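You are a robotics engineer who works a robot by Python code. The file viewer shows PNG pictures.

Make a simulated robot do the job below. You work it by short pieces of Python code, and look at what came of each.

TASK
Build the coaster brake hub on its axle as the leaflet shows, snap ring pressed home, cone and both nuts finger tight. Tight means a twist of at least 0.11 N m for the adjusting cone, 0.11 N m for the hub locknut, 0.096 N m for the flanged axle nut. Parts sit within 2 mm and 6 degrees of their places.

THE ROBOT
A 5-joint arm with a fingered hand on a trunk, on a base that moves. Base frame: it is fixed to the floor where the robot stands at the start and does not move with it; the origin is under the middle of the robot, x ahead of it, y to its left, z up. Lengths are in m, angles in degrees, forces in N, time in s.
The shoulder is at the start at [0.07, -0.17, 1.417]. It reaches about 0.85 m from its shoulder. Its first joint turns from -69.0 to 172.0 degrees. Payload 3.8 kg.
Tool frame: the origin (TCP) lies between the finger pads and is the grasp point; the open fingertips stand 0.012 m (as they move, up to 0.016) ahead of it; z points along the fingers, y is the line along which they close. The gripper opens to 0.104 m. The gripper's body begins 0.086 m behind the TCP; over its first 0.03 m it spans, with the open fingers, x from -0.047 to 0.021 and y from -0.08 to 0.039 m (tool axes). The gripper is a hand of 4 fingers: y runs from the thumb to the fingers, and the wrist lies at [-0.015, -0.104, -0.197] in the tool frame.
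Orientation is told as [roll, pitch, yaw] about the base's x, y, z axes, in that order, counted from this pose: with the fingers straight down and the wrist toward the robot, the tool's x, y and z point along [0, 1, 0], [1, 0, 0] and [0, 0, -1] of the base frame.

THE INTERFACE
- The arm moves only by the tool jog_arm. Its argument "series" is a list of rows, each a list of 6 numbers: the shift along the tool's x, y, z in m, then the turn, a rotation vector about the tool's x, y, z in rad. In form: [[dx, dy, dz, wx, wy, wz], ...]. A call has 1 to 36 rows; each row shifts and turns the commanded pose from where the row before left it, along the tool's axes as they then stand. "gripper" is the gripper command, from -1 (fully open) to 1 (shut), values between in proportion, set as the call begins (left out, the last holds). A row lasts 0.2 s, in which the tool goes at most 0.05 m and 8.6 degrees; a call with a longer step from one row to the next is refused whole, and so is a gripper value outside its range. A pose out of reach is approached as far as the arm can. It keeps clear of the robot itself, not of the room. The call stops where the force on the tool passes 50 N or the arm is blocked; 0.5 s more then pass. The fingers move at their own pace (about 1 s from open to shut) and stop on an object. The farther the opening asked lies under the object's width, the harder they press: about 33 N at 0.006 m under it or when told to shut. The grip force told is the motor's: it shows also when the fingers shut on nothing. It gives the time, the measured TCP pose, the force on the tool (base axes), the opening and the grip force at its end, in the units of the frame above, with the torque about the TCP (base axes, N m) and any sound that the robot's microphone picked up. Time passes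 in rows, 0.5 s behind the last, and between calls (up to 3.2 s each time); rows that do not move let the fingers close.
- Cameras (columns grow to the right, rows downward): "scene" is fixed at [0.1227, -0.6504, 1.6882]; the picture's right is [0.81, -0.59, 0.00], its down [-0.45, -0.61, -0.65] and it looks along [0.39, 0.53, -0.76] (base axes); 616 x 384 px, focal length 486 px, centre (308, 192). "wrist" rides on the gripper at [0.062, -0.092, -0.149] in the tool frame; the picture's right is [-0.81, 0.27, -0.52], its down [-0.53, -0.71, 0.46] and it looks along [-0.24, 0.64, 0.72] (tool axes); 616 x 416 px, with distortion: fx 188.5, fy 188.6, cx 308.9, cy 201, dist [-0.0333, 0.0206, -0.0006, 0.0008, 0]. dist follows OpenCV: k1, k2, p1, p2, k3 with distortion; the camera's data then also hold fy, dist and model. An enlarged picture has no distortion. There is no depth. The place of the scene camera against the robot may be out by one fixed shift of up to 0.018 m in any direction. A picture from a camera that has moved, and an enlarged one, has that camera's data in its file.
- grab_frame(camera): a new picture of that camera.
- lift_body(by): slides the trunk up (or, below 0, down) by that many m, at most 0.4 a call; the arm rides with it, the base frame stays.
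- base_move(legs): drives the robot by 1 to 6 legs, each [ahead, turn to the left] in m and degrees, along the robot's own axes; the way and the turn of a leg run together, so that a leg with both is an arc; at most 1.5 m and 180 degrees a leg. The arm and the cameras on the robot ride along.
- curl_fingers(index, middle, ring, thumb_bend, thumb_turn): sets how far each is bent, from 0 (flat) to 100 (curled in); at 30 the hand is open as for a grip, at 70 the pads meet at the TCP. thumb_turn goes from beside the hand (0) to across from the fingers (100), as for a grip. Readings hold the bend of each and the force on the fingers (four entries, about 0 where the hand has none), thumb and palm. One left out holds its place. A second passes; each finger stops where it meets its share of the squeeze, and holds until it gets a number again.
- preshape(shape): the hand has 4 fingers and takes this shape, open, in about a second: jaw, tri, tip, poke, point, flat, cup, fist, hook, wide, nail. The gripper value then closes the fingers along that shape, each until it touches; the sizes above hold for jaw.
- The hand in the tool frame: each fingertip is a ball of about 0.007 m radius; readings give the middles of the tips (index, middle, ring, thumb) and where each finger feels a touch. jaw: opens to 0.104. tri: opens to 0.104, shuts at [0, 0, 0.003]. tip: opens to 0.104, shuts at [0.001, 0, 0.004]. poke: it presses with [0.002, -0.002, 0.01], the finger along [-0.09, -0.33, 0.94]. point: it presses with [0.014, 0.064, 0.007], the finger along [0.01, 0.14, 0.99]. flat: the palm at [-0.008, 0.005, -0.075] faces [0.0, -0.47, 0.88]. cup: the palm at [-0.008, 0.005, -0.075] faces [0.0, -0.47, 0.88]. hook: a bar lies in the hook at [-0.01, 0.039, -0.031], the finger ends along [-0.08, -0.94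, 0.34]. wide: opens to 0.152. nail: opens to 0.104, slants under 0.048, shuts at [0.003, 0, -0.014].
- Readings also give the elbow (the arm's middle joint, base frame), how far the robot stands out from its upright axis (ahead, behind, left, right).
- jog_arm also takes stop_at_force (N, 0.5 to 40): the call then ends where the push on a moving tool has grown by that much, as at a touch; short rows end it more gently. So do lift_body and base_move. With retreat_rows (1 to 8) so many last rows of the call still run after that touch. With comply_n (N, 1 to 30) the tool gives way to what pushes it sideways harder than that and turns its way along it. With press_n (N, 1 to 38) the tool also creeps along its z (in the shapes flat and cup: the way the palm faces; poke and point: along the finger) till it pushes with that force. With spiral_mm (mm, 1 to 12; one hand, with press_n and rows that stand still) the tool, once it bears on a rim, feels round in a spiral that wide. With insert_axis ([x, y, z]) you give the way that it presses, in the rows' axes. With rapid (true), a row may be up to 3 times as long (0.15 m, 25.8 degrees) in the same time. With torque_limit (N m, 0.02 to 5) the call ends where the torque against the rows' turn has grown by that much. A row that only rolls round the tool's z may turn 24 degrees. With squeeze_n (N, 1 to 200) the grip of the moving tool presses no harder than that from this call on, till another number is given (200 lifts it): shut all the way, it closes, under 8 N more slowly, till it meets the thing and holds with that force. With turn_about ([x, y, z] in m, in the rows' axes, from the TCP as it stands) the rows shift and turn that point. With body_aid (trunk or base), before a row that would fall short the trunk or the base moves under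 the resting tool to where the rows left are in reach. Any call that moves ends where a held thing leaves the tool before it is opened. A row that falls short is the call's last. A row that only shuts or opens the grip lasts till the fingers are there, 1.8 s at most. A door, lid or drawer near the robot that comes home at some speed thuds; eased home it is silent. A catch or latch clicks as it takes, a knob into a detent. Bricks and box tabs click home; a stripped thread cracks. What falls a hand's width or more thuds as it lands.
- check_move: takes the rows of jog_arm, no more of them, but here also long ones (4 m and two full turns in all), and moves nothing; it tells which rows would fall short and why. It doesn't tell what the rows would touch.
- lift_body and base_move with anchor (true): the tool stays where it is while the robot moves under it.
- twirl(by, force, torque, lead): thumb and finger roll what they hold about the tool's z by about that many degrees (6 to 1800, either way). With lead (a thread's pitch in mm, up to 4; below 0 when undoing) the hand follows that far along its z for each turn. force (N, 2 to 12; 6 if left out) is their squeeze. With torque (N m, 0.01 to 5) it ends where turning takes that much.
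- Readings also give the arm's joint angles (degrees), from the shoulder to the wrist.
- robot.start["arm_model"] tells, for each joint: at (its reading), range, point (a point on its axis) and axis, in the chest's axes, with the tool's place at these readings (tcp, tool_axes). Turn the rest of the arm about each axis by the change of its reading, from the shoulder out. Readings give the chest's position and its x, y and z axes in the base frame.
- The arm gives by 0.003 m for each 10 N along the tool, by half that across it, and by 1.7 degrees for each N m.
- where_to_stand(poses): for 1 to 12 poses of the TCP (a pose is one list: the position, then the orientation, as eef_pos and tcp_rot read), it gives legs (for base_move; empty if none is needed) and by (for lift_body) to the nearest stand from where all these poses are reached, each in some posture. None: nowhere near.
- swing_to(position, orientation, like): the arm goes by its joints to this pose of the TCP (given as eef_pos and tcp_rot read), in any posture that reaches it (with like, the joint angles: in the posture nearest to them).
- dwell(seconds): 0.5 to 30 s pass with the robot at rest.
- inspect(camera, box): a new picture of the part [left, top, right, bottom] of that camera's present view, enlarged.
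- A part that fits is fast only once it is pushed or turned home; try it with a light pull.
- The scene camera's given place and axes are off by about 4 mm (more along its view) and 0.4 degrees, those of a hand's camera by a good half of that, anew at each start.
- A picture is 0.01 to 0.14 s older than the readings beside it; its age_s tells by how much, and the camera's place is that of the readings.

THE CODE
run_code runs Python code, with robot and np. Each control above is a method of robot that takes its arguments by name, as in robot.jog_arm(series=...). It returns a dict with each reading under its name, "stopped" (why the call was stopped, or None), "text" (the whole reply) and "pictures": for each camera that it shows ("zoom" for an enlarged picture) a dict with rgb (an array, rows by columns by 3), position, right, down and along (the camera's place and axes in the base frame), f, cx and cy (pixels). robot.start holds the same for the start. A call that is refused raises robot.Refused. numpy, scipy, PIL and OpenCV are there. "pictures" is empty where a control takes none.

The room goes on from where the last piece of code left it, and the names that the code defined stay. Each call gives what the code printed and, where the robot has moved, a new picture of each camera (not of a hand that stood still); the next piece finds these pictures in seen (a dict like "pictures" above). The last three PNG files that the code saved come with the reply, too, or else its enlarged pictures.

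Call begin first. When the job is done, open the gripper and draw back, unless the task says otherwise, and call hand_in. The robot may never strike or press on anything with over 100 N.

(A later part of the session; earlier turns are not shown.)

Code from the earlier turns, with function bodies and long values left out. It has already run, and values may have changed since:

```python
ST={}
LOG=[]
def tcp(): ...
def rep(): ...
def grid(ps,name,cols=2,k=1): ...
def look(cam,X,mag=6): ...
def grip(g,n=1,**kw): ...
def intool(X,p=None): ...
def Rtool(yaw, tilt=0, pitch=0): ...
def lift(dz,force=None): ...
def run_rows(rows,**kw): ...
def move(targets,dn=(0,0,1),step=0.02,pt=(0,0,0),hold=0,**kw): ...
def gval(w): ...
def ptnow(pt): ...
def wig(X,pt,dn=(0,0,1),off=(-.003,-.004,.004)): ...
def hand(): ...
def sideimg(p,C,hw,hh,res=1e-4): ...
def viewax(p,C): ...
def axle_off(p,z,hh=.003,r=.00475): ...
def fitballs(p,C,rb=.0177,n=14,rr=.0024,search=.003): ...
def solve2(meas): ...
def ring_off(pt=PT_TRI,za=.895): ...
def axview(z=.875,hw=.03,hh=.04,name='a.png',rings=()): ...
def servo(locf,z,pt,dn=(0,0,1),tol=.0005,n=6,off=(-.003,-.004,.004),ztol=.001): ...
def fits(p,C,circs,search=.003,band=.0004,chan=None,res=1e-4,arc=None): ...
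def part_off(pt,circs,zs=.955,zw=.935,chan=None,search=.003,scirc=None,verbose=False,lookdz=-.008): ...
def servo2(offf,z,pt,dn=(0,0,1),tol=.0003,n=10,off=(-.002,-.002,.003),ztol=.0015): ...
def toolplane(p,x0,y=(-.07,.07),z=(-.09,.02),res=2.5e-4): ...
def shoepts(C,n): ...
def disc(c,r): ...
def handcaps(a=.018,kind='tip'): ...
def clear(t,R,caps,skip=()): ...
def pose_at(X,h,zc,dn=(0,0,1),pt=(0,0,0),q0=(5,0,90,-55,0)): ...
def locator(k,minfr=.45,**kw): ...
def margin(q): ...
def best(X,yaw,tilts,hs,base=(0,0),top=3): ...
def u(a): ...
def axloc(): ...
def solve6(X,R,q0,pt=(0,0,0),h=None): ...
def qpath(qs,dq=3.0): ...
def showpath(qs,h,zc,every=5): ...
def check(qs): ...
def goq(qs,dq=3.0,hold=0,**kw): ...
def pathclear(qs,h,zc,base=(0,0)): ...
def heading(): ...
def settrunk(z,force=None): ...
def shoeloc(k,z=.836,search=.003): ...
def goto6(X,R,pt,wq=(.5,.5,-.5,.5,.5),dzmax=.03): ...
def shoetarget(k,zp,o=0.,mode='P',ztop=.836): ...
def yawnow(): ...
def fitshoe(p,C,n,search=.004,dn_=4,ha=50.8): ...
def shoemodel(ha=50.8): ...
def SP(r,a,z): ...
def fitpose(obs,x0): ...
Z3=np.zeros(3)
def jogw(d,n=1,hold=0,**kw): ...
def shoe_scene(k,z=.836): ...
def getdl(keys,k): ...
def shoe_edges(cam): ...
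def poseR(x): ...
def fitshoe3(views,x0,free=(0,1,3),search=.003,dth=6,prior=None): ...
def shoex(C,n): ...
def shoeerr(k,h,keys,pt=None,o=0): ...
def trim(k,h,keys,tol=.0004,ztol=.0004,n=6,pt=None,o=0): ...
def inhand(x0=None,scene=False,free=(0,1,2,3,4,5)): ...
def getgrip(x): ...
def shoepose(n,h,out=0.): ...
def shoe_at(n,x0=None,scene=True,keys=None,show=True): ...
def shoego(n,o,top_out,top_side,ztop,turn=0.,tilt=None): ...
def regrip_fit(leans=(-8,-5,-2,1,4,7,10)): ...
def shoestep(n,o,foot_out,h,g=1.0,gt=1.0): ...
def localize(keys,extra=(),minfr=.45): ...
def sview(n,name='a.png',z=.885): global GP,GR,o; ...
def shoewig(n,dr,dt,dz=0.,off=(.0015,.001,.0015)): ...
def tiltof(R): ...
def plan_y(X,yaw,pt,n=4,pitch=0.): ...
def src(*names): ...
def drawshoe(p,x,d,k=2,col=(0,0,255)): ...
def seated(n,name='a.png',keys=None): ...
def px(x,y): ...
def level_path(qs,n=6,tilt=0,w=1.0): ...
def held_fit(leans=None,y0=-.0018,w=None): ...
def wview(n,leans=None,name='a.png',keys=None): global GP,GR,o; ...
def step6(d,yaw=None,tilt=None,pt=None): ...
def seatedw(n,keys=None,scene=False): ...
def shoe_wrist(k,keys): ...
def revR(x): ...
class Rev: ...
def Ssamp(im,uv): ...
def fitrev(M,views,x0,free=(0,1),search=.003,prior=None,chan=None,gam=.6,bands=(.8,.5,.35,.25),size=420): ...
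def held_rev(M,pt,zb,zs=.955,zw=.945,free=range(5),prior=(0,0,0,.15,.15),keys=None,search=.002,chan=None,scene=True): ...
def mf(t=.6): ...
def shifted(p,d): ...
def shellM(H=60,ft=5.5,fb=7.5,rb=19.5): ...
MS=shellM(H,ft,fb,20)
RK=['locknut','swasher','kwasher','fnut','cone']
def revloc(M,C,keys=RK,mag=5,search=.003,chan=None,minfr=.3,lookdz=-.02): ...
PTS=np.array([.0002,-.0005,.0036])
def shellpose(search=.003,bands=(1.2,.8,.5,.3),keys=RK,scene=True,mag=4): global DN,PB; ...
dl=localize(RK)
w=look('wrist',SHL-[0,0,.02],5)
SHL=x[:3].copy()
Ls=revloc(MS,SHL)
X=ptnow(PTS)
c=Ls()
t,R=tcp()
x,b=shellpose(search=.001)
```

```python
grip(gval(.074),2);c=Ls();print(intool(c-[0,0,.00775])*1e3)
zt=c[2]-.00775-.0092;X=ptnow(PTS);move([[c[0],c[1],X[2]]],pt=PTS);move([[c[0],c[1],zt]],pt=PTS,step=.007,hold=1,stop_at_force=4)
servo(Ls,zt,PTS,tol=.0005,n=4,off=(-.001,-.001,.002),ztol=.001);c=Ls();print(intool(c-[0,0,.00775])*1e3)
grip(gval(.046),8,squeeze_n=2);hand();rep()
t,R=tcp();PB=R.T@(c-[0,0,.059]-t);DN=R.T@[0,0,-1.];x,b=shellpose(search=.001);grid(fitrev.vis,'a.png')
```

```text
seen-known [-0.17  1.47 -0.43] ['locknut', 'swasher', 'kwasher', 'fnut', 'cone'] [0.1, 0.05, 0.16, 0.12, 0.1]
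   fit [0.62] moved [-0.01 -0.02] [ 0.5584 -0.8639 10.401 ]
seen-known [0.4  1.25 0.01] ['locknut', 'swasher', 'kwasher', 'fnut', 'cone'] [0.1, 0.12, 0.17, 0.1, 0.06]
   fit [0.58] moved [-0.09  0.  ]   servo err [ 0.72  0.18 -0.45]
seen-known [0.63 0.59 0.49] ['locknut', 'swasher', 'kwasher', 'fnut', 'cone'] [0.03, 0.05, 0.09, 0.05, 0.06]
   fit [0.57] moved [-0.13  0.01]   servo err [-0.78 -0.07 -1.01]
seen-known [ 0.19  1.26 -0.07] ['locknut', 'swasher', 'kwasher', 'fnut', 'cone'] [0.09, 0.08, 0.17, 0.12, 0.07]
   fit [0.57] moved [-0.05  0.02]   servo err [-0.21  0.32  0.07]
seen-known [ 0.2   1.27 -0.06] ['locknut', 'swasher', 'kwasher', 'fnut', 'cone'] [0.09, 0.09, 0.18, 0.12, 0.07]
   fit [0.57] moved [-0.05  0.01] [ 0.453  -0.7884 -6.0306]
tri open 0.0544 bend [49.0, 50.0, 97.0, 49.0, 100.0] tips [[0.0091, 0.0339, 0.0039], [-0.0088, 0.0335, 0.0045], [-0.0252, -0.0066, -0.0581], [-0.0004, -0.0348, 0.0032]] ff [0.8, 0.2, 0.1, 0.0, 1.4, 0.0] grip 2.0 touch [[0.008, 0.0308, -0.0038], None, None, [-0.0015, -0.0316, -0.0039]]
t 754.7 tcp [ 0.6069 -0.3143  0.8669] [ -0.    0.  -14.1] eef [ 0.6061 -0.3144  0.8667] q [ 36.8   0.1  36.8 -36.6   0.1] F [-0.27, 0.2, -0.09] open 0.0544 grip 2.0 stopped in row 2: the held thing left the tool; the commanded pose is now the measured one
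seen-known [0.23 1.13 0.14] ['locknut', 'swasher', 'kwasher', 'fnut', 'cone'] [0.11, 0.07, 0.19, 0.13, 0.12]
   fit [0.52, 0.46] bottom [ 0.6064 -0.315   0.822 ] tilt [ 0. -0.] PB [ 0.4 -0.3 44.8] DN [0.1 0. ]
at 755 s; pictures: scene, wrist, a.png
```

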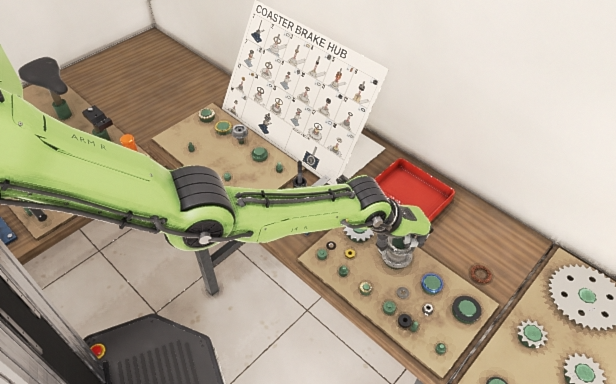

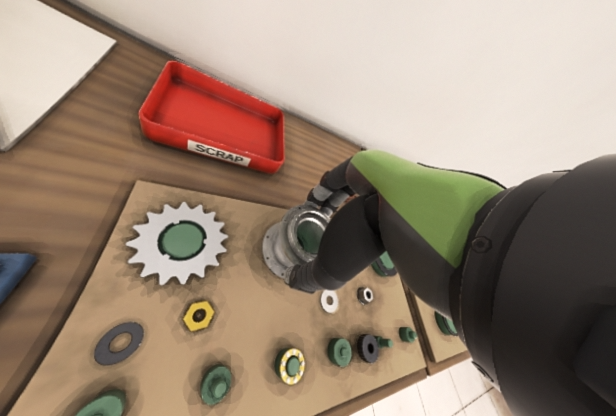

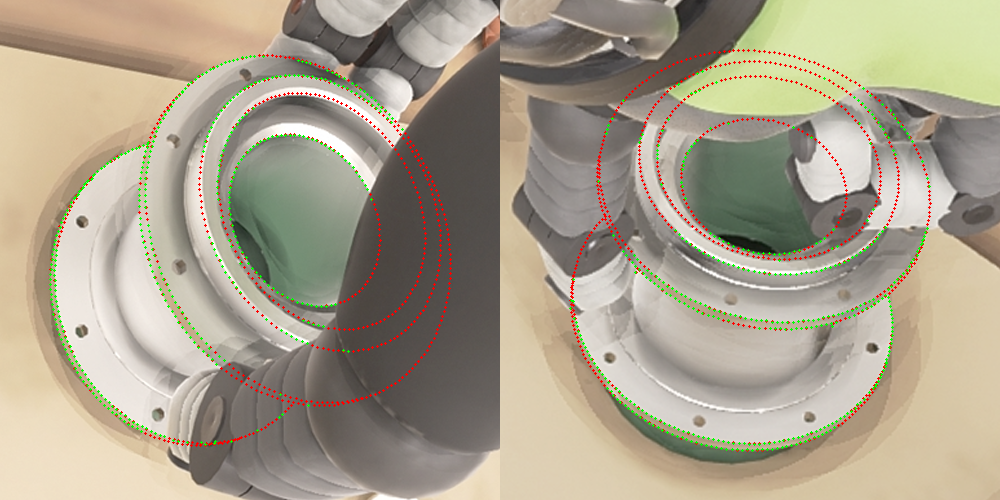

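```python
grip(gval(.0505),5,squeeze_n=9);hand();rep();x,b=shellpose(search=.001)
r=lift(.008);print(r['stopped'],mf());hand();x,b=shellpose(search=.001)
print(mf(4));hand();x,b=shellpose(search=.001);grid(fitrev.vis,'a.png')
```

```text
tri open 0.0509 bend [51.0, 52.0, 96.0, 50.0, 100.0] tips [[0.0086, 0.0323, 0.0042], [-0.0091, 0.031, 0.0041], [-0.0253, -0.0073, -0.057], [0.0008, -0.0356, 0.0027]] ff [1.3, 0.8, 0.1, 0.0, 1.9, 0.0] grip 2.2 touch [[0.0079, 0.031, -0.0057], [-0.0088, 0.0322, -0.0047], None, [0.0, -0.0309, -0.0047]]
t 757.0 tcp [ 0.6068 -0.3144  0.8667] [ -0.    0.  -14.1] eef [ 0.6064 -0.3148  0.8669] q [ 36.7   0.1  37.  -36.7   0.1] F [-0.14, 0.24, -0.05] open 0.0509 grip 2.2 
seen-known [-0.05  1.39 -0.27] ['locknut', 'swasher', 'kwasher', 'fnut', 'cone'] [0.1, 0.03, 0.14, 0.12, 0.11]
   fit [0.28, 0.36] bottom [ 0.607  -0.3153  0.8226] tilt [ 0.9 -0.1] PB [ 0.6  0.  44.4] DN [ 1.  -0.1]
None [-0.24 -0.18 -2.93]
tri open 0.0505 bend [50.0, 51.0, 98.0, 50.0, 100.0] tips [[0.0086, 0.0323, 0.0042], [-0.0091, 0.0322, 0.004], [-0.0249, -0.0067, -0.059], [0.0005, -0.0351, 0.0029]] ff [1.3, 1.0, 0.0, 0.0, 2.3, 0.0] grip 1.0 touch [[0.0076, 0.0312, -0.0056], [-0.0096, 0.0326, -0.0042], None, [-0.001, -0.0295, -0.0022]]
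seen-known [ 0.9   0.71 -0.26] ['locknut', 'swasher', 'kwasher', 'fnut', 'cone'] [0.09, 0.08, 0.17, 0.12, 0.12]
   fit [0.26, 0.25] bottom [ 0.6081 -0.316   0.8301] tilt [ 0.6 -0.1] PB [ 0.3  1.6 46. ] DN [ 0.6 -0.1]
[-0.32  0.08 -2.56]
tri open 0.0511 bend [51.0, 51.0, 98.0, 50.0, 100.0] tips [[0.0086, 0.0323, 0.0042], [-0.0087, 0.0308, 0.004], [-0.0248, -0.0073, -0.0589], [0.0005, -0.0351, 0.0029]] ff [1.2, 1.1, 0.0, 0.0, 2.0, 0.1] grip 3.0 touch [[0.0079, 0.0307, -0.0062], [-0.0089, 0.0333, -0.005], None, [0.0008, -0.0295, -0.002]]
seen-known [-0.41  0.48 -0.98] ['locknut', 'swasher', 'kwasher', 'fnut', 'cone'] [0.08, 0.02, 0.13, 0.15, 0.08]
   fit [0.22, 0.31] bottom [ 0.6093 -0.3158  0.8297] tilt [ 1.  -0.7] PB [ 0.2  2.5 46.4] DN [1.2 0.5]
at 762 s; pictures: scene, wrist, a.png
```

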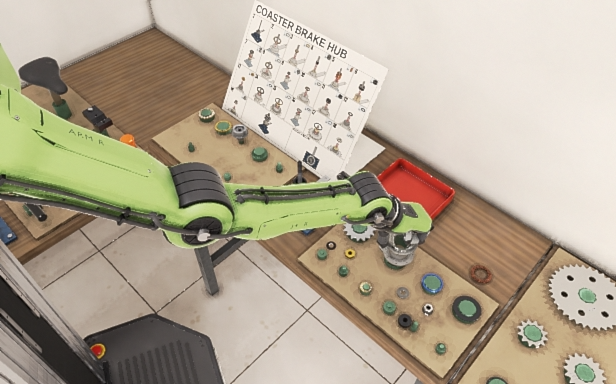

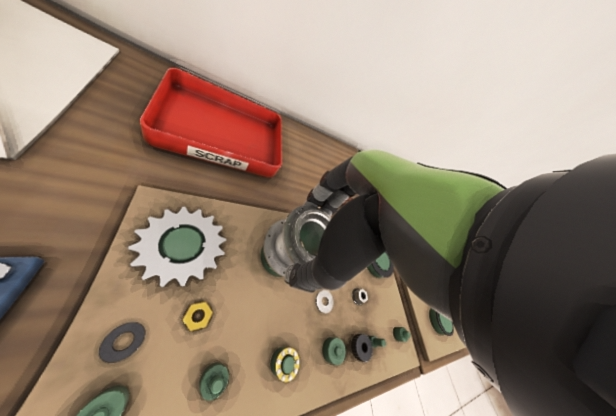

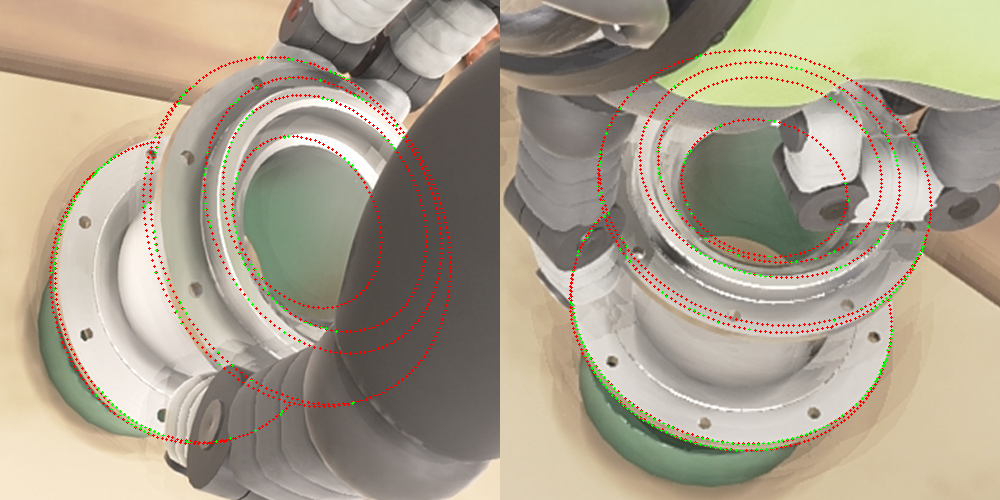

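```python
def shellmulti(keys=RK,rng=.1,scene=True):
    global PB,DN
    t,R=tcp();dl=localize(keys);mid=t+R@(PB-.035*DN);up_=-R@DN;V=[(look('wrist',mid,4),dl)]+([(look('scene',mid),Z3)] if scene else []);B=[]
    for tx in (-rng,0,rng):
        for ty in (-rng,0,rng):
            a=[-up_[1]+tx,up_[0]+ty];top=mid-dl+revR([0,0,0]+a)@[0,0,.024]
            x=fitrev(MS,V,np.r_[top,a],free=range(5),search=.003,bands=(1.5,1,.6,.3));B.append((sum(fitrev.fr),x))
    x=max(B,key=lambda a:a[0])[1];b=x[:3]+revR(x)@[0,0,-.059];PB=R.T@(b+dl-t);DN=R.T@(-revR(x)[:,2])
    return shellpose(search=0,keys=keys,scene=scene)
x,b=shellmulti();grid(fitrev.vis,'a.png')
```

```text
seen-known [-0.42  0.48 -0.98] ['locknut', 'swasher', 'kwasher', 'fnut', 'cone'] [0.07, 0.03, 0.13, 0.15, 0.08]
seen-known [-0.41  0.49 -1.  ] ['locknut', 'swasher', 'kwasher', 'fnut', 'cone'] [0.08, 0.05, 0.14, 0.14, 0.09]
   fit [0.53, 0.48] bottom [ 0.6097 -0.3156  0.8313] tilt [ 2.8 -3.7] PB [ 0.6  2.8 44.8] DN [3.6 3. ]
at 762 s; pictures: a.png
```

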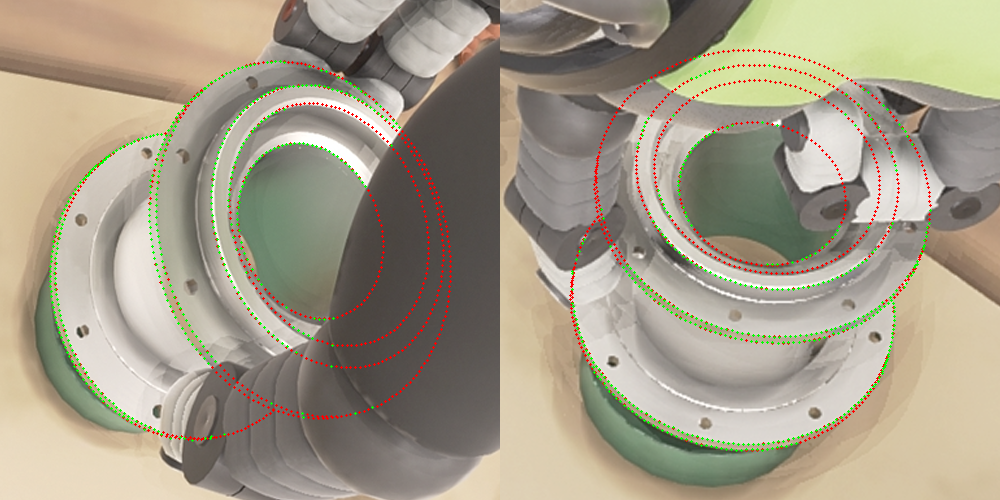

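```python
grip(gval(.0465),5,squeeze_n=9);hand();x,b=shellmulti(rng=.06)
lift(.010);move([ptnow(PB)],DN,pt=PB,hold=3);hand();rep();x,b=shellmulti(rng=.06);grid(fitrev.vis,'a.png')
```

```text
tri open 0.0465 bend [52.0, 53.0, 99.0, 52.0, 100.0] tips [[0.0074, 0.0301, 0.0043], [-0.0093, 0.0287, 0.0041], [-0.0249, -0.0057, -0.0617], [0.0001, -0.0321, 0.0035]] ff [1.8, 1.3, 0.0, 0.0, 2.8, 0.1] grip 1.5 touch [[0.0079, 0.0314, -0.0091], [-0.009, 0.0311, -0.0048], None, [-0.0013, -0.0276, -0.004]]
seen-known [-0.11  0.24 -0.77] ['locknut', 'swasher', 'kwasher', 'fnut', 'cone'] [0.06, 0.05, 0.14, 0.13, 0.09]
seen-known [-0.1   0.25 -0.79] ['locknut', 'swasher', 'kwasher', 'fnut', 'cone'] [0.07, 0.06, 0.15, 0.11, 0.09]
   fit [0.52, 0.49] bottom [ 0.6125 -0.3151  0.8329] tilt [ 5.1 -5.7] PB [ 1.5  5.1 42.8] DN [6.4 4.3]
tri open 0.0461 bend [52.0, 53.0, 100.0, 52.0, 100.0] tips [[0.0093, 0.0307, 0.0036], [-0.0078, 0.0293, 0.004], [-0.025, -0.0063, -0.0619], [-0.0005, -0.0316, 0.003]] ff [2.6, 2.9, 0.0, 0.0, 5.1, 0.0] grip 2.9 touch [[0.0074, 0.0315, -0.0105], [-0.0074, 0.0314, -0.0039], None, [-0.0012, -0.0279, -0.0029]]
t 767.3 tcp [ 0.6105 -0.3101  0.8854] [-6.4  4.  -3.4] eef [ 0.6103 -0.3098  0.8836] q [ 42.1  -0.8  28.7 -37.3 -12.6] F [0.07, 0.26, -3.06] open 0.0461 grip 2.9 
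seen-known [0.16 1.18 0.46] ['locknut', 'swasher', 'kwasher', 'fnut', 'cone'] [0.09, 0.06, 0.1, 0.07, 0.1]
seen-known [0.16 1.19 0.48] ['locknut', 'swasher', 'kwasher', 'fnut', 'cone'] [0.09, 0.06, 0.09, 0.08, 0.1]
   fit [0.51, 0.55] bottom [ 0.6139 -0.3118  0.8413] tilt [ 3.8 -1.8] PB [ 4.5  6.6 43.1] DN [10.1  5.6]
at 767 s; pictures: scene, wrist, a.png
```

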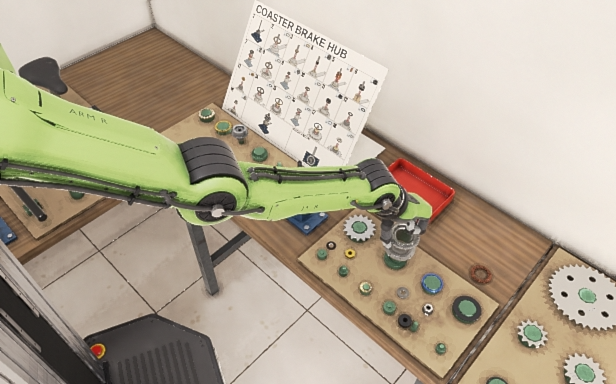

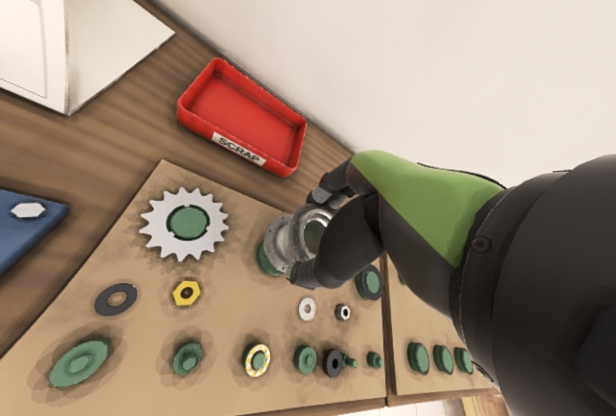

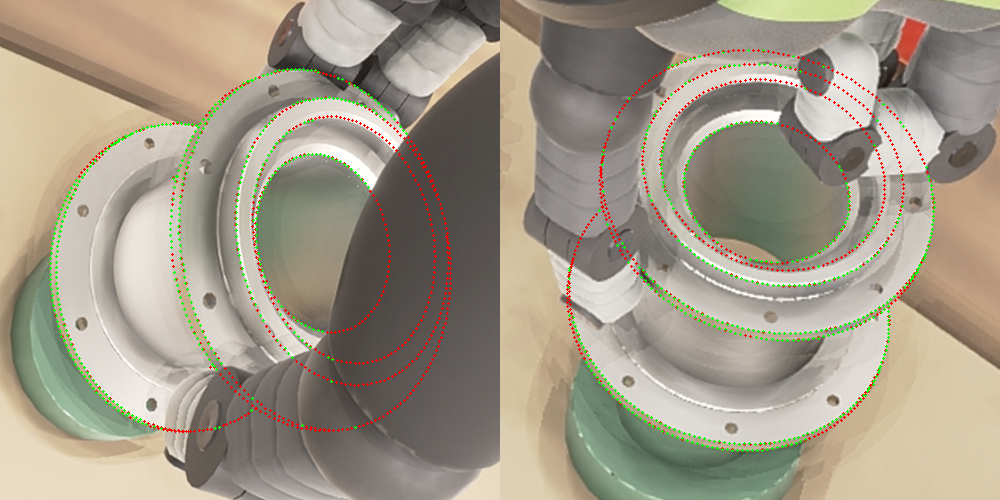

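```python
SB=SHL-[0,0,.059]
for it in range(3):
    bb=b+revR(x)@[0,0,.010];e=(SB-bb)*[1,1,0]
    if np.linalg.norm(e)<.0008: break
    move([ptnow(PB)+e],None,pt=PB,hold=2);x,b=shellmulti(rng=.04);print((b-SB)*1e3)
r=lift(-(b[2]-SB[2])-.002,4);print(r['stopped'],mf());hand();x,b=shellmulti(rng=.05);print((b-SB)*1e3);grid(fitrev.vis,'a.png')
```

```text
seen-known [0.1  2.22 0.17] ['locknut', 'swasher', 'kwasher', 'fnut', 'cone'] [0.09, 0.06, 0.18, 0.12, 0.15]
seen-known [0.11 2.24 0.15] ['locknut', 'swasher', 'kwasher', 'fnut', 'cone'] [0.1, 0.05, 0.18, 0.1, 0.14]
   fit [0.53, 0.52] bottom [ 0.6077 -0.316   0.8404] tilt [ 3.3 -2.6] PB [ 3.8  7.7 43.5] DN [9.7 6.5]
[ 1.3652 -0.9807 18.2909]
seen-known [ 0.02  1.26 -0.7 ] ['locknut', 'swasher', 'kwasher', 'fnut', 'cone'] [0.09, 0.1, 0.15, 0.14, 0.12]
seen-known [ 0.02  1.26 -0.72] ['locknut', 'swasher', 'kwasher', 'fnut', 'cone'] [0.09, 0.09, 0.16, 0.13, 0.12]
   fit [0.2, 0.21] bottom [ 0.6085 -0.308   0.842 ] tilt [ 7.9 -4.9] PB [ 9.8  9.6 42.3] DN [14.2  8.5]
[ 2.1378  6.9401 19.8499]
seen-known [ 0.44  1.39 -0.45] ['locknut', 'swasher', 'kwasher', 'fnut', 'cone'] [0.09, 0.08, 0.16, 0.13, 0.1]
seen-known [ 0.43  1.39 -0.44] ['locknut', 'swasher', 'kwasher', 'fnut', 'cone'] [0.09, 0.08, 0.15, 0.13, 0.1]
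   fit [0.2, 0.2] bottom [ 0.6085 -0.3098  0.8433] tilt [10.2 -4.9] PB [13.3 10.1 40.8] DN [16.5  8.3]
[ 2.1301  5.1538 21.1607]
the force on the tool changed by as much as was asked; the commanded pose is now the measured one [-0.74  0.52 -0.26]
tri open 0.045 bend [54.0, 53.0, 96.0, 52.0, 100.0] tips [[0.0085, 0.0288, 0.0041], [-0.0085, 0.0286, 0.0039], [-0.0246, -0.0075, -0.0565], [-0.0003, -0.0324, 0.0026]] ff [0.1, 1.0, 0.0, 0.0, 2.1, 0.0] grip 0.8 touch [None, [-0.0098, 0.0308, -0.0052], None, [0.0, -0.0282, 0.0056]]
seen-known [0.01 1.4  0.25] ['locknut', 'swasher', 'kwasher', 'fnut', 'cone'] [0.06, 0.05, 0.12, 0.07, 0.09]
seen-known [0.02 1.42 0.24] ['locknut', 'swasher', 'kwasher', 'fnut', 'cone'] [0.07, 0.07, 0.13, 0.06, 0.07]
   fit [0.21, 0.19] bottom [ 0.6086 -0.3087  0.8435] tilt [12.7 -7.1] PB [14.6 10.1 40.3] DN [19.  10.1]
[ 2.1977  6.3068 21.4057]
at 772 s; pictures: scene, wrist, a.png
```

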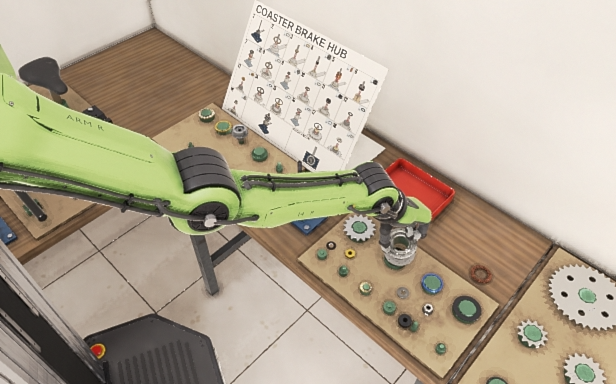

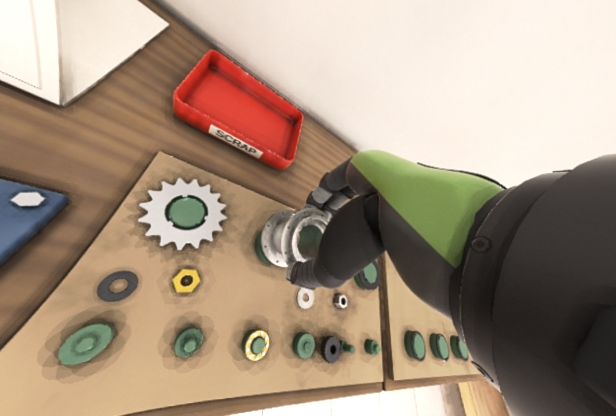

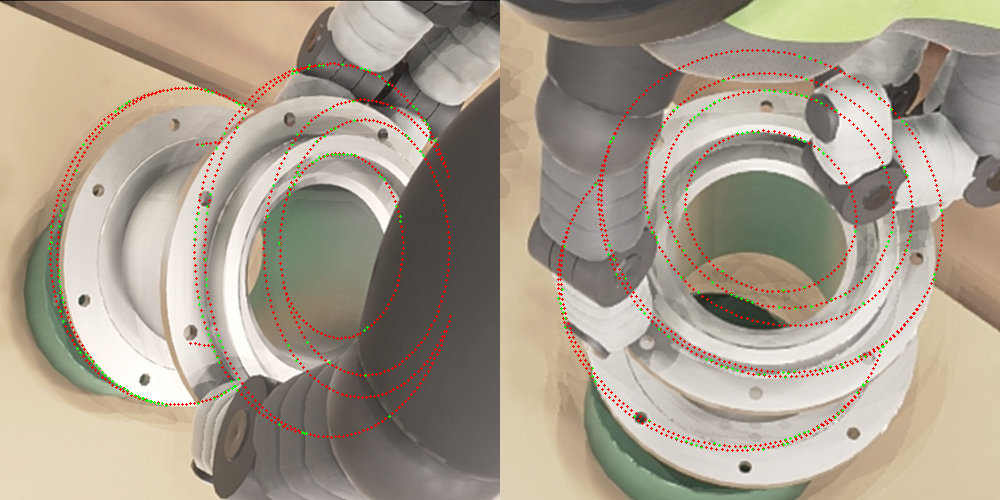

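```python
dl=localize(RK);V=[(look('wrist',SHL-[0,0,.02],4),dl),(look('scene',SHL-[0,0,.02]),Z3)];B=[]
for tx in (0,.1,.2):
  for ty in (-.15,-.27,-.4):
    for dz in (.006,.011,.016):
        R_=revR([0,0,0,tx,ty]);top=SB+[.002,0,dz]+R_@[0,0,.059]
        x=fitrev(MS,V,np.r_[top,tx,ty],free=range(5),search=.005,bands=(1.5,1,.6,.3));B.append((sum(fitrev.fr),x))
x=max(B,key=lambda a:a[0])[1];x=fitrev(MS,V,x,free=range(5),search=0,size=600);b=x[:3]+revR(x)@[0,0,-.059];print(np.degrees(x[3:]),fitrev.fr,'bottom',(b-SB)*1e3,'top',(x[:3]-SHL)*1e3)
grid(fitrev.vis+[v[0] for v in V],'a.png')
```

```text
seen-known [0.01 1.4  0.26] ['locknut', 'swasher', 'kwasher', 'fnut', 'cone'] [0.05, 0.06, 0.11, 0.08, 0.1]
[  6.7866 -14.206 ] [0.55, 0.49] bottom [ 5.7484 -1.0117 13.5734] top [-8.6968 -7.9125 11.36  ]
at 772 s; pictures: a.png
```

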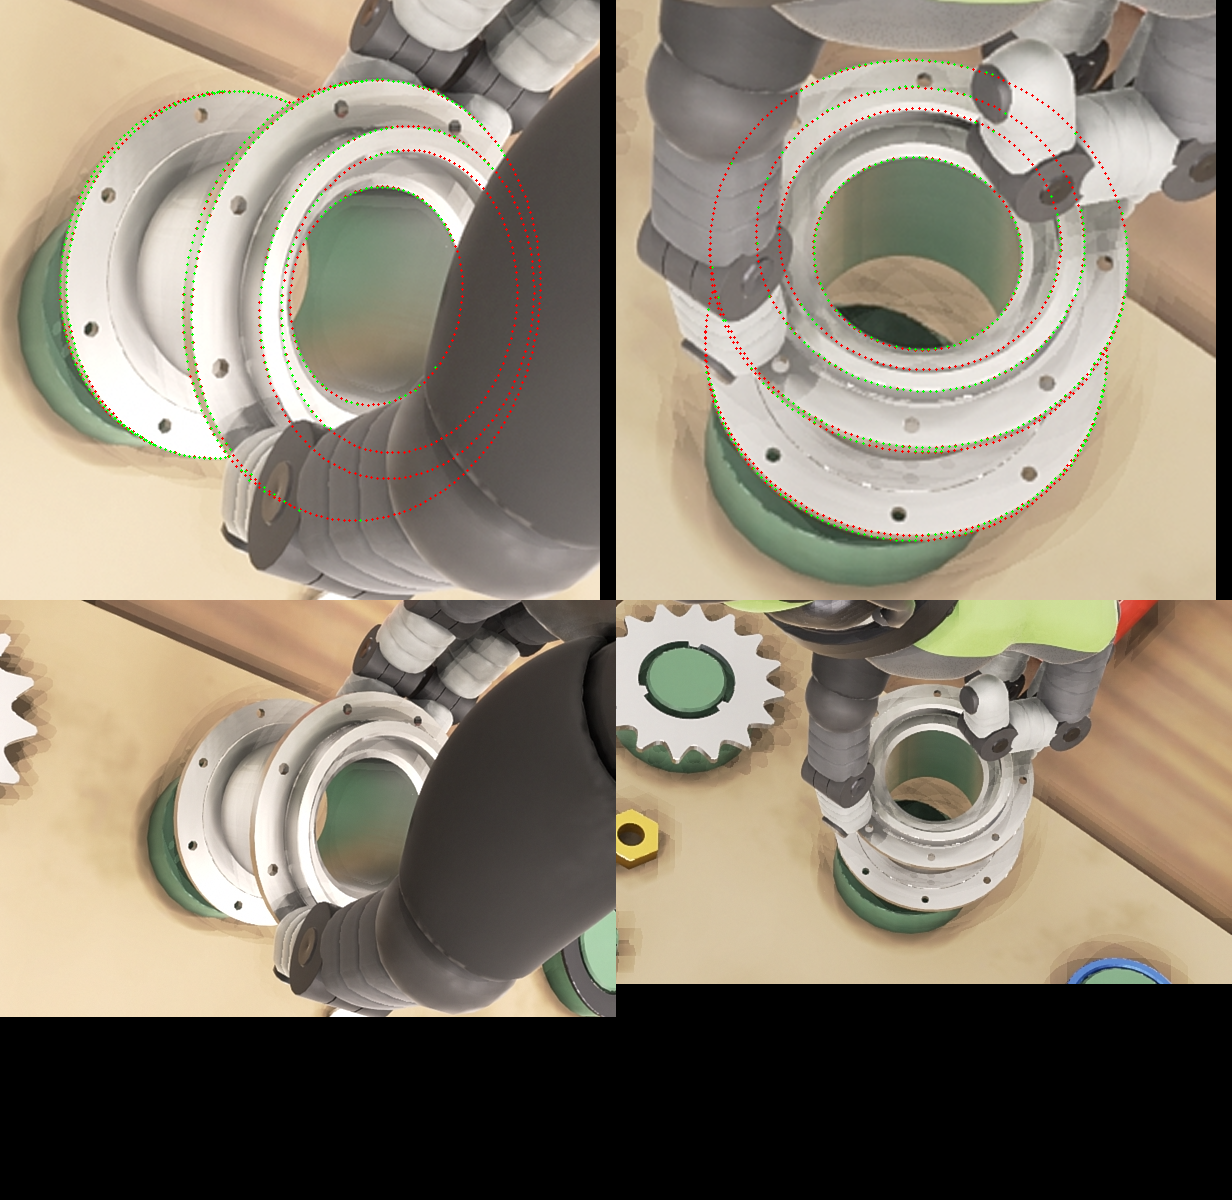

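```python
ims=[]
for wv in (.051,.057,.064,.072):
    grip(gval(wv),2,squeeze_n=9);print(wv,ST['finger forces'],ST.get('mean force'),ST.get('sound'));ims.append(look('scene',SHL-[0,0,.02]))
    if max(ST['finger forces'])<.3: break
grid(ims,'a.png');print(ST['text'][:900])
```

```text
0.051 [0.1, 0.4, 0.0, 0.1, 0.3, 0.0] [-0.4, 0.37, 0.64] None
0.057 [0.0, 0.5, 0.1, 0.0, 0.0, 0.1] [0.55, 0.13, -0.29] None
0.064 [0.4, 0.3, 0.1, 0.0, 0.1, 0.0] [0.64, 0.06, -0.67] None
0.072 [0.2, 0.6, 0.0, 0.0, 0.0, 0.1] [0.44, 0.04, -0.87] None
time: 776.0
eef_pos: [0.601, -0.3177, 0.8833]
tcp_rot: [-6.4, 4.2, -4.3]
ft_force: [0.4, -0.1, -0.7]
mean force: [0.44, 0.04, -0.87]
ft_torque: [0.02, 0.01, -0.01]
opening: 0.0743
grip_force: 0.0
shape: tri
bend: [42.0, 42.0, 95.0, 41.0, 99.0]
finger forces: [0.2, 0.6, 0.0, 0.0, 0.0, 0.1]
fingertips: [[0.0092, 0.0444, 0.0039], [-0.0087, 0.0443, 0.0042], [-0.0249, -0.0061, -0.0549], [0.0005, -0.0439, 0.0036]]
touch: [[0.0068, 0.0375, -0.0011], [-0.0086, 0.0391, 0.0012], -, -]
joint angles: [39.7, -0.2, 0.0, 32.9, 0.0, -39.3, -11.8]
elbow: [0.259, -0.2393, 1.1996]
joints allow a turn about the tool's z of: [0.0, 0.0]
trunk travel left (down, up): [-0.896, 0.044]
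robot x, y, heading: [-0.0029, -0.0012, -14.3]
stands out: [0.737, 0.272, 0.309, 0.309]
chest position: [-0.001, -0.0029, 1.4449]
chest axes: [[0.9703, -0.2417, -0.0002], [0.2417, 0.9703, 0.0001], [0.0002, -0.0002, 1.0]]
at 776 s; pictures: scene, wrist, a.png
```

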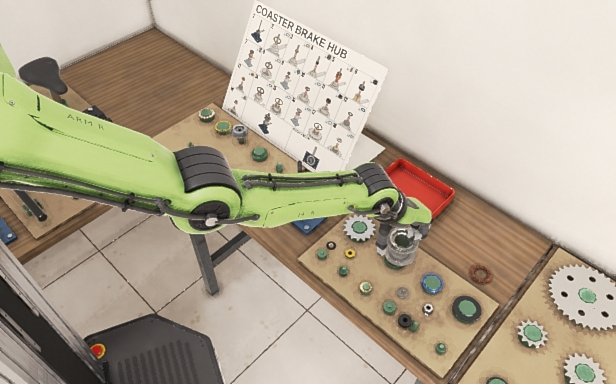

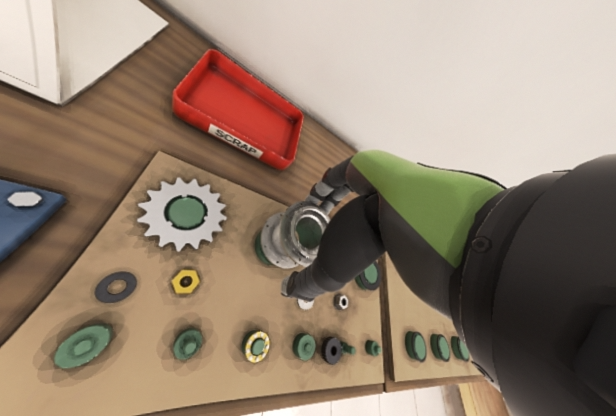

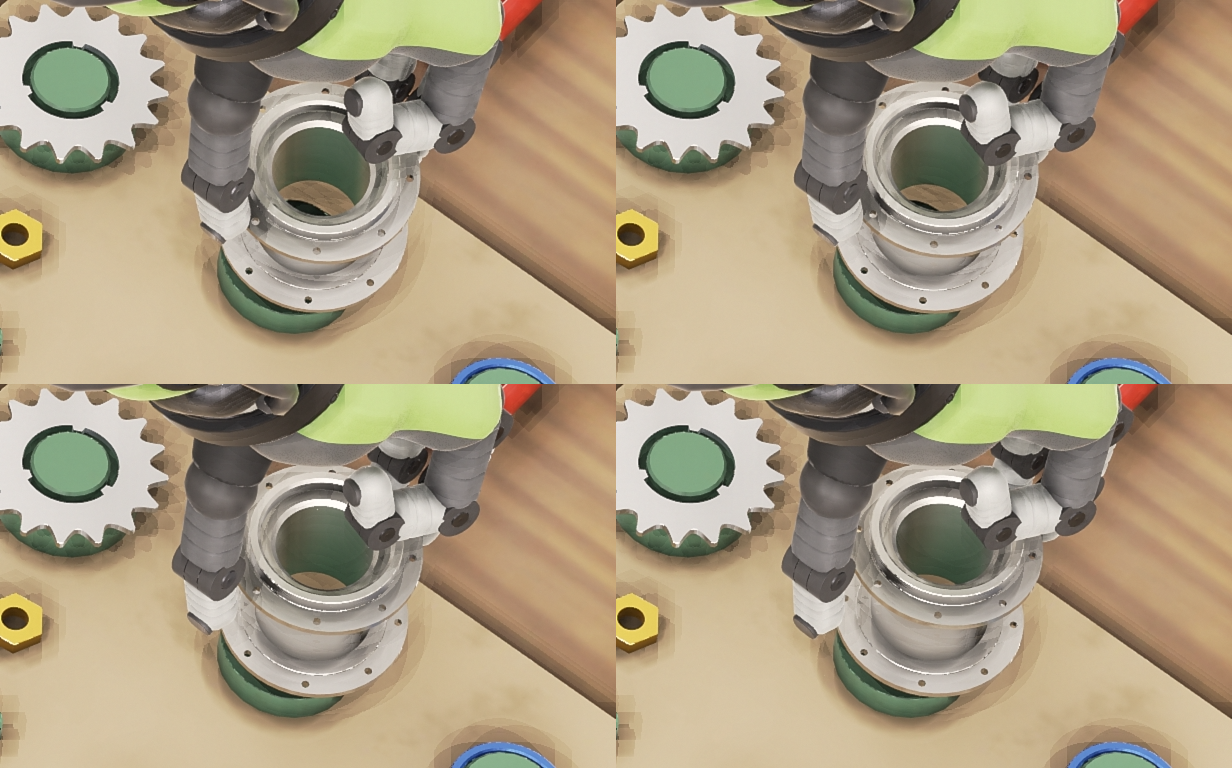

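```python
def shellwide(b0,txs,tys,dzs,keys=RK):
    global PB,DN
    dl=localize(keys);V=[(look('wrist',b0+[0,0,.04],4),dl),(look('scene',b0+[0,0,.04]),Z3)];B=[]
    for tx in txs:
      for ty in tys:
        for dz in dzs:
            R_=revR([0,0,0,tx,ty]);top=b0+[0,0,dz]+R_@[0,0,.059]
            x=fitrev(MS,V,np.r_[top,tx,ty],free=range(5),search=.004,bands=(1.5,1,.6,.3));B.append((sum(fitrev.fr),x))
    x=max(B,key=lambda a:a[0])[1];x=fitrev(MS,V,x,free=range(5),search=0,size=500);b=x[:3]+revR(x)@[0,0,-.059];t,R=tcp();PB=R.T@(b+dl-t);DN=R.T@(-revR(x)[:,2])
    print('tilt',np.degrees(x[3:]).round(1),fitrev.fr,'bottom',((b-SB)*1e3).round(1),'top',((x[:3]-SHL)*1e3).round(1),'flange in tool',((PB-.05125*DN)*1e3).round(1));shellwide.V=V;return x,b
x,b=shellwide(SB+[.005,0,0],(0,.08),(-.08,0,.08),(.005,.009));grid(fitrev.vis,'a.png')
```

```text
seen-known [0.12 1.47 0.3 ] ['locknut', 'swasher', 'kwasher', 'fnut', 'cone'] [0.19, 0.27, 0.2, 0.08, 0.04]
tilt [ 0.6 -2.6] [0.67, 0.57] bottom [ 4.1 -3.   9.4] top [ 1.4 -3.6  9.3] flange in tool [0.5 6.7 1. ]
at 776 s; pictures: a.png
```

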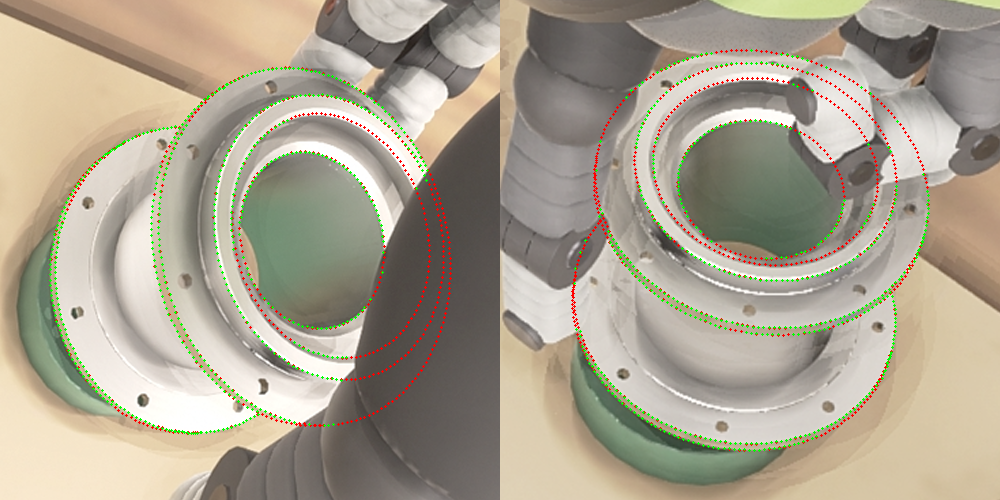

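```python
PFL=np.array([.0004,-.0007,.0026])
for k,wv in ((.4,.070),(.65,.066),(1,None)):
    t,R=tcp();PF=PB-.05125*DN;Fw=t+R@PF
    Rt=revR(x)@Rtool(-13,0);dn1=Rt.T@[0,0,-1.];dn0=R.T@[0,0,-1.];dn=dn0+(dn1-dn0)*k;dn/=np.linalg.norm(dn)
    move([Fw],dn,pt=PF+(PFL-PF)*k,hold=1)
    if wv: grip(gval(wv),1,squeeze_n=3)
    x,b=shellwide(b,(x[3],),(x[4]-.03,x[4]+.03),(0,));print(ST['finger forces'],np.degrees(DN[:2]).round(1))
rep();hand();grid(fitrev.vis,'a.png')
```

```text
seen-known [0.39 0.53 0.44] ['locknut', 'swasher', 'kwasher', 'fnut', 'cone'] [0.39, 0.18, 0.02, 0.28, 0.32]
tilt [-1.9 -5.1] [0.19, 0.27] bottom [ 0.6 -6.6  9.4] top [-4.7 -4.6  9.1] flange in tool [-1.5 -1.4  1.9]
[0.5, 0.6, 0.0, 0.1, 0.1, 0.0] [2.4 6.8]
seen-known [-0.04  0.44  0.58] ['locknut', 'swasher', 'kwasher', 'fnut', 'cone'] [0.02, 0.04, 0.01, 0.03, 0.02]
tilt [-1.9 -1.4] [0.19, 0.27] bottom [-4.3 -6.2  8.7] top [-5.8 -4.3  8.7] flange in tool [-0.1 -2.4  3. ]
[0.0, 0.0, 0.0, 0.0, 0.0, 0.1] [ 0.1 -1.1]
seen-known [-0.66  0.28  0.06] ['locknut', 'swasher', 'kwasher', 'fnut', 'cone'] [0.13, 0.13, 0.14, 0.08, 0.07]
tilt [-0.9  1.2] [0.2, 0.35] bottom [-7.  -5.   8.4] top [-5.7 -4.1  8.3] flange in tool [ 0.8 -2.2  3.4]
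[0.0, 0.1, 0.1, 0.1, 0.0, 0.0] [ 0.2 -2.8]
t 780.1 tcp [ 0.6017 -0.3201  0.8853] [ -1.4  -1.9 -13.1] eef [ 0.6032 -0.3199  0.8843] q [ 34.    0.5  41.3 -36.4  -1.5] F [0.6, -0.3, 0.6] open 0.0664 grip 0.0 
tri open 0.0664 bend [45.0, 44.0, 95.0, 44.0, 99.0] tips [[0.0087, 0.0399, 0.0036], [-0.0092, 0.04, 0.0036], [-0.0247, -0.0067, -0.0545], [-0.0004, -0.041, 0.0032]] ff [0.0, 0.1, 0.1, 0.1, 0.0, 0.0] grip 0.0 touch None
at 780 s; pictures: scene, wrist, a.png
```

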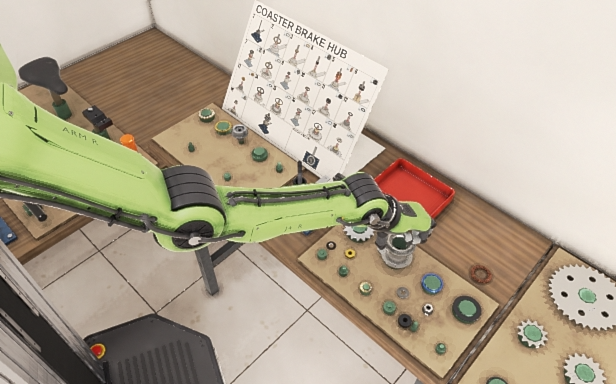

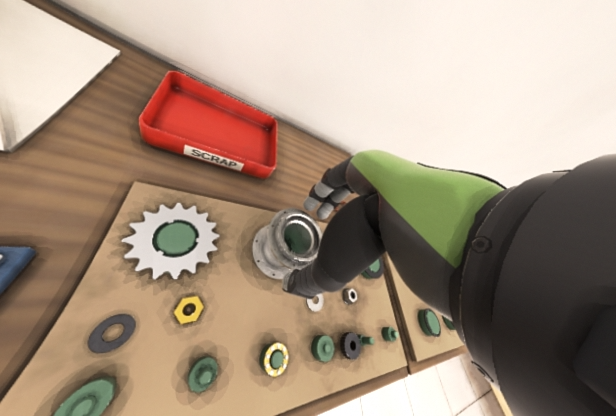

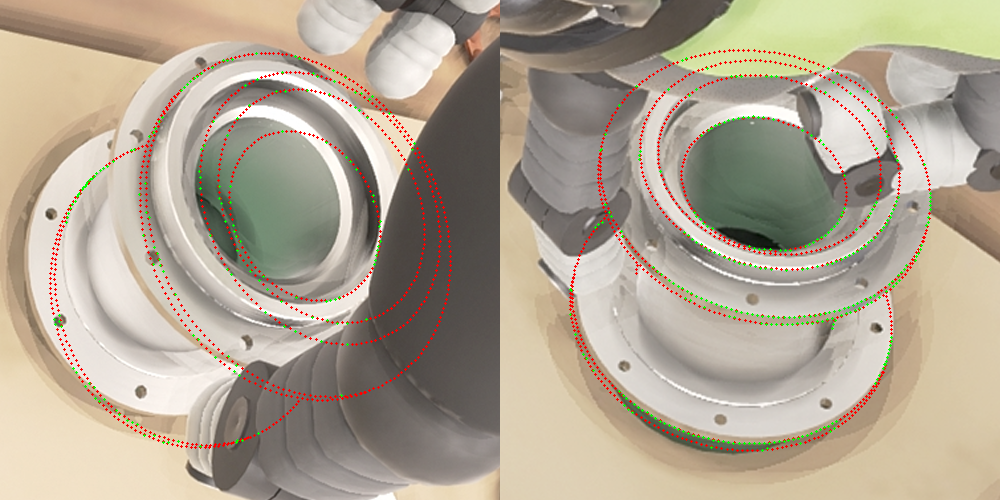

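```python
x,b=shellwide(SB,(0,),(0,),(0,));grid(fitrev.vis,'a.png')
print([ (l['time'],l.get('sound')) for l in LOG[-30:] if any('sound' in k or 'heard' in k for k in l)], [k for l in LOG[-30:] for k in l if k not in LOG[-1]][:5])
```

```text
seen-known [-0.68  0.27  0.06] ['locknut', 'swasher', 'kwasher', 'fnut', 'cone'] [0.12, 0.08, 0.12, 0.09, 0.08]
tilt [-0. -0.] [0.63, 0.52] bottom [-0.3 -0.7 -0.2] top [-0.3 -0.7 -0.2] flange in tool [ 5.7  2.1 12. ]
[] ['mean force', 'mean force', 'mean force', 'mean force', 'touch']
at 780 s; pictures: a.png
```

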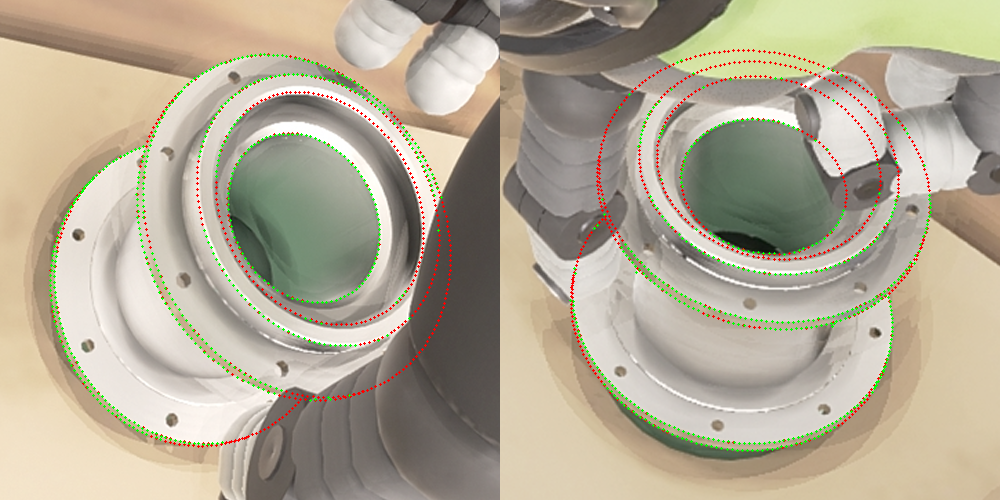

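```python
SHL=x[:3].copy();SHL[2]=.8811;SB=SHL-[0,0,.059];Ls=revloc(MS,SHL)
grip(gval(.076),1);X=ptnow(PFL);move([[SHL[0],SHL[1],X[2]]],pt=PFL,hold=1)
def flange_to(pt,n=5,tol=.0005,ztol=.0003):
    for i in range(n+1):
        c=Ls()-[0,0,.00775];e=c-ptnow(pt);print('flange in tool',(intool(c)*1e3).round(2))
        if (np.hypot(*e[:2])<tol and abs(e[2])<ztol) or i==n: return c
        if np.hypot(*e[:2])>=tol: wig(ptnow(pt)+e*(1 if np.linalg.norm(e)>.002 else .7),pt,off=(-.0015,-.0015,.002))
        else: lift(e[2])
c=flange_to(PFL,n=7)
grip(1,4,squeeze_n=7.5);hand();rep();x,b=shellwide(SB,(0,),(0,),(0,));grid(fitrev.vis,'a.png')
```

```text
seen-known [-1.03  1.12  0.01] ['locknut', 'swasher', 'kwasher', 'fnut', 'cone'] [0.07, 0.06, 0.15, 0.13, 0.1]
   fit [0.61] moved [-0.04  0.06] flange in tool [ 0.48 -1.55  9.9 ]
seen-known [ 0.08 -0.31 -0.01] ['locknut', 'swasher', 'kwasher', 'fnut', 'cone'] [0.06, 0.07, 0.13, 0.05, 0.08]
   fit [0.61] moved [-0.12  0.02] flange in tool [ 0.29 -0.54  4.  ]
seen-known [ 0.01  0.14 -0.5 ] ['locknut', 'swasher', 'kwasher', 'fnut', 'cone'] [0.02, 0.08, 0.06, 0.0, 0.01]
   fit [0.61] moved [-0.14  0.02] flange in tool [ 0.28 -0.63  3.27]
seen-known [ 0.1   0.31 -0.6 ] ['locknut', 'swasher', 'kwasher', 'fnut', 'cone'] [0.03, 0.06, 0.06, 0.07, 0.01]
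   fit [0.6] moved [-0.13  0.03] flange in tool [ 0.39 -0.39  2.02]
seen-known [-1.    0.7  -1.46] ['locknut', 'swasher', 'kwasher', 'fnut', 'cone'] [0.04, 0.05, 0.11, 0.11, 0.08]
   fit [0.6] moved [-0.02 -0.02] flange in tool [ 0.5  -0.83  3.26]
seen-known [ 0.33  0.44 -0.42] ['locknut', 'swasher', 'kwasher', 'fnut', 'cone'] [0.04, 0.06, 0.08, 0.08, 0.03]
   fit [0.6] moved [-0.14  0.02] flange in tool [ 0.63 -0.37  1.85]
seen-known [-0.49  0.88 -1.14] ['locknut', 'swasher', 'kwasher', 'fnut', 'cone'] [0.04, 0.05, 0.1, 0.05, 0.05]
   fit [0.61] moved [-0.1  -0.03] flange in tool [ 0.72 -0.95  3.11]
seen-known [-0.09  0.91 -0.83] ['locknut', 'swasher', 'kwasher', 'fnut', 'cone'] [0.04, 0.06, 0.11, 0.05, 0.05]
   fit [0.61] moved [-0.14 -0.03] flange in tool [ 0.84 -0.61  2.81]
tri open 0.0572 bend [48.0, 48.0, 100.0, 48.0, 100.0] tips [[0.0095, 0.035, 0.0048], [-0.0096, 0.036, 0.004], [-0.025, -0.0057, -0.0626], [-0.0004, -0.0369, 0.003]] ff [3.9, 3.5, 0.1, 0.0, 6.6, 0.0] grip 7.4 touch [[0.0083, 0.0303, 0.004], [-0.0069, 0.031, 0.0048], None, [0.0007, -0.0315, 0.0026]]
t 787.1 tcp [ 0.6063 -0.3158  0.8752] [  0.1   0.2 -14.4] eef [ 0.607  -0.316   0.8766] q [ 37.9   0.2  33.5 -34.6   0.4] F [0.3, -0.25, -0.01] open 0.0572 grip 7.4 
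seen-known [-0.24  0.84 -0.81] ['locknut', 'swasher', 'kwasher', 'fnut', 'cone'] [0.09, 0.06, 0.17, 0.13, 0.1]
tilt [ 0. -0.] [0.55, 0.5] bottom [-0.9  0.2 -0.2] top [-0.9  0.2 -0.2] flange in tool [ 0.8 -1.7  2.9]
at 787 s; pictures: scene, wrist, a.png
```

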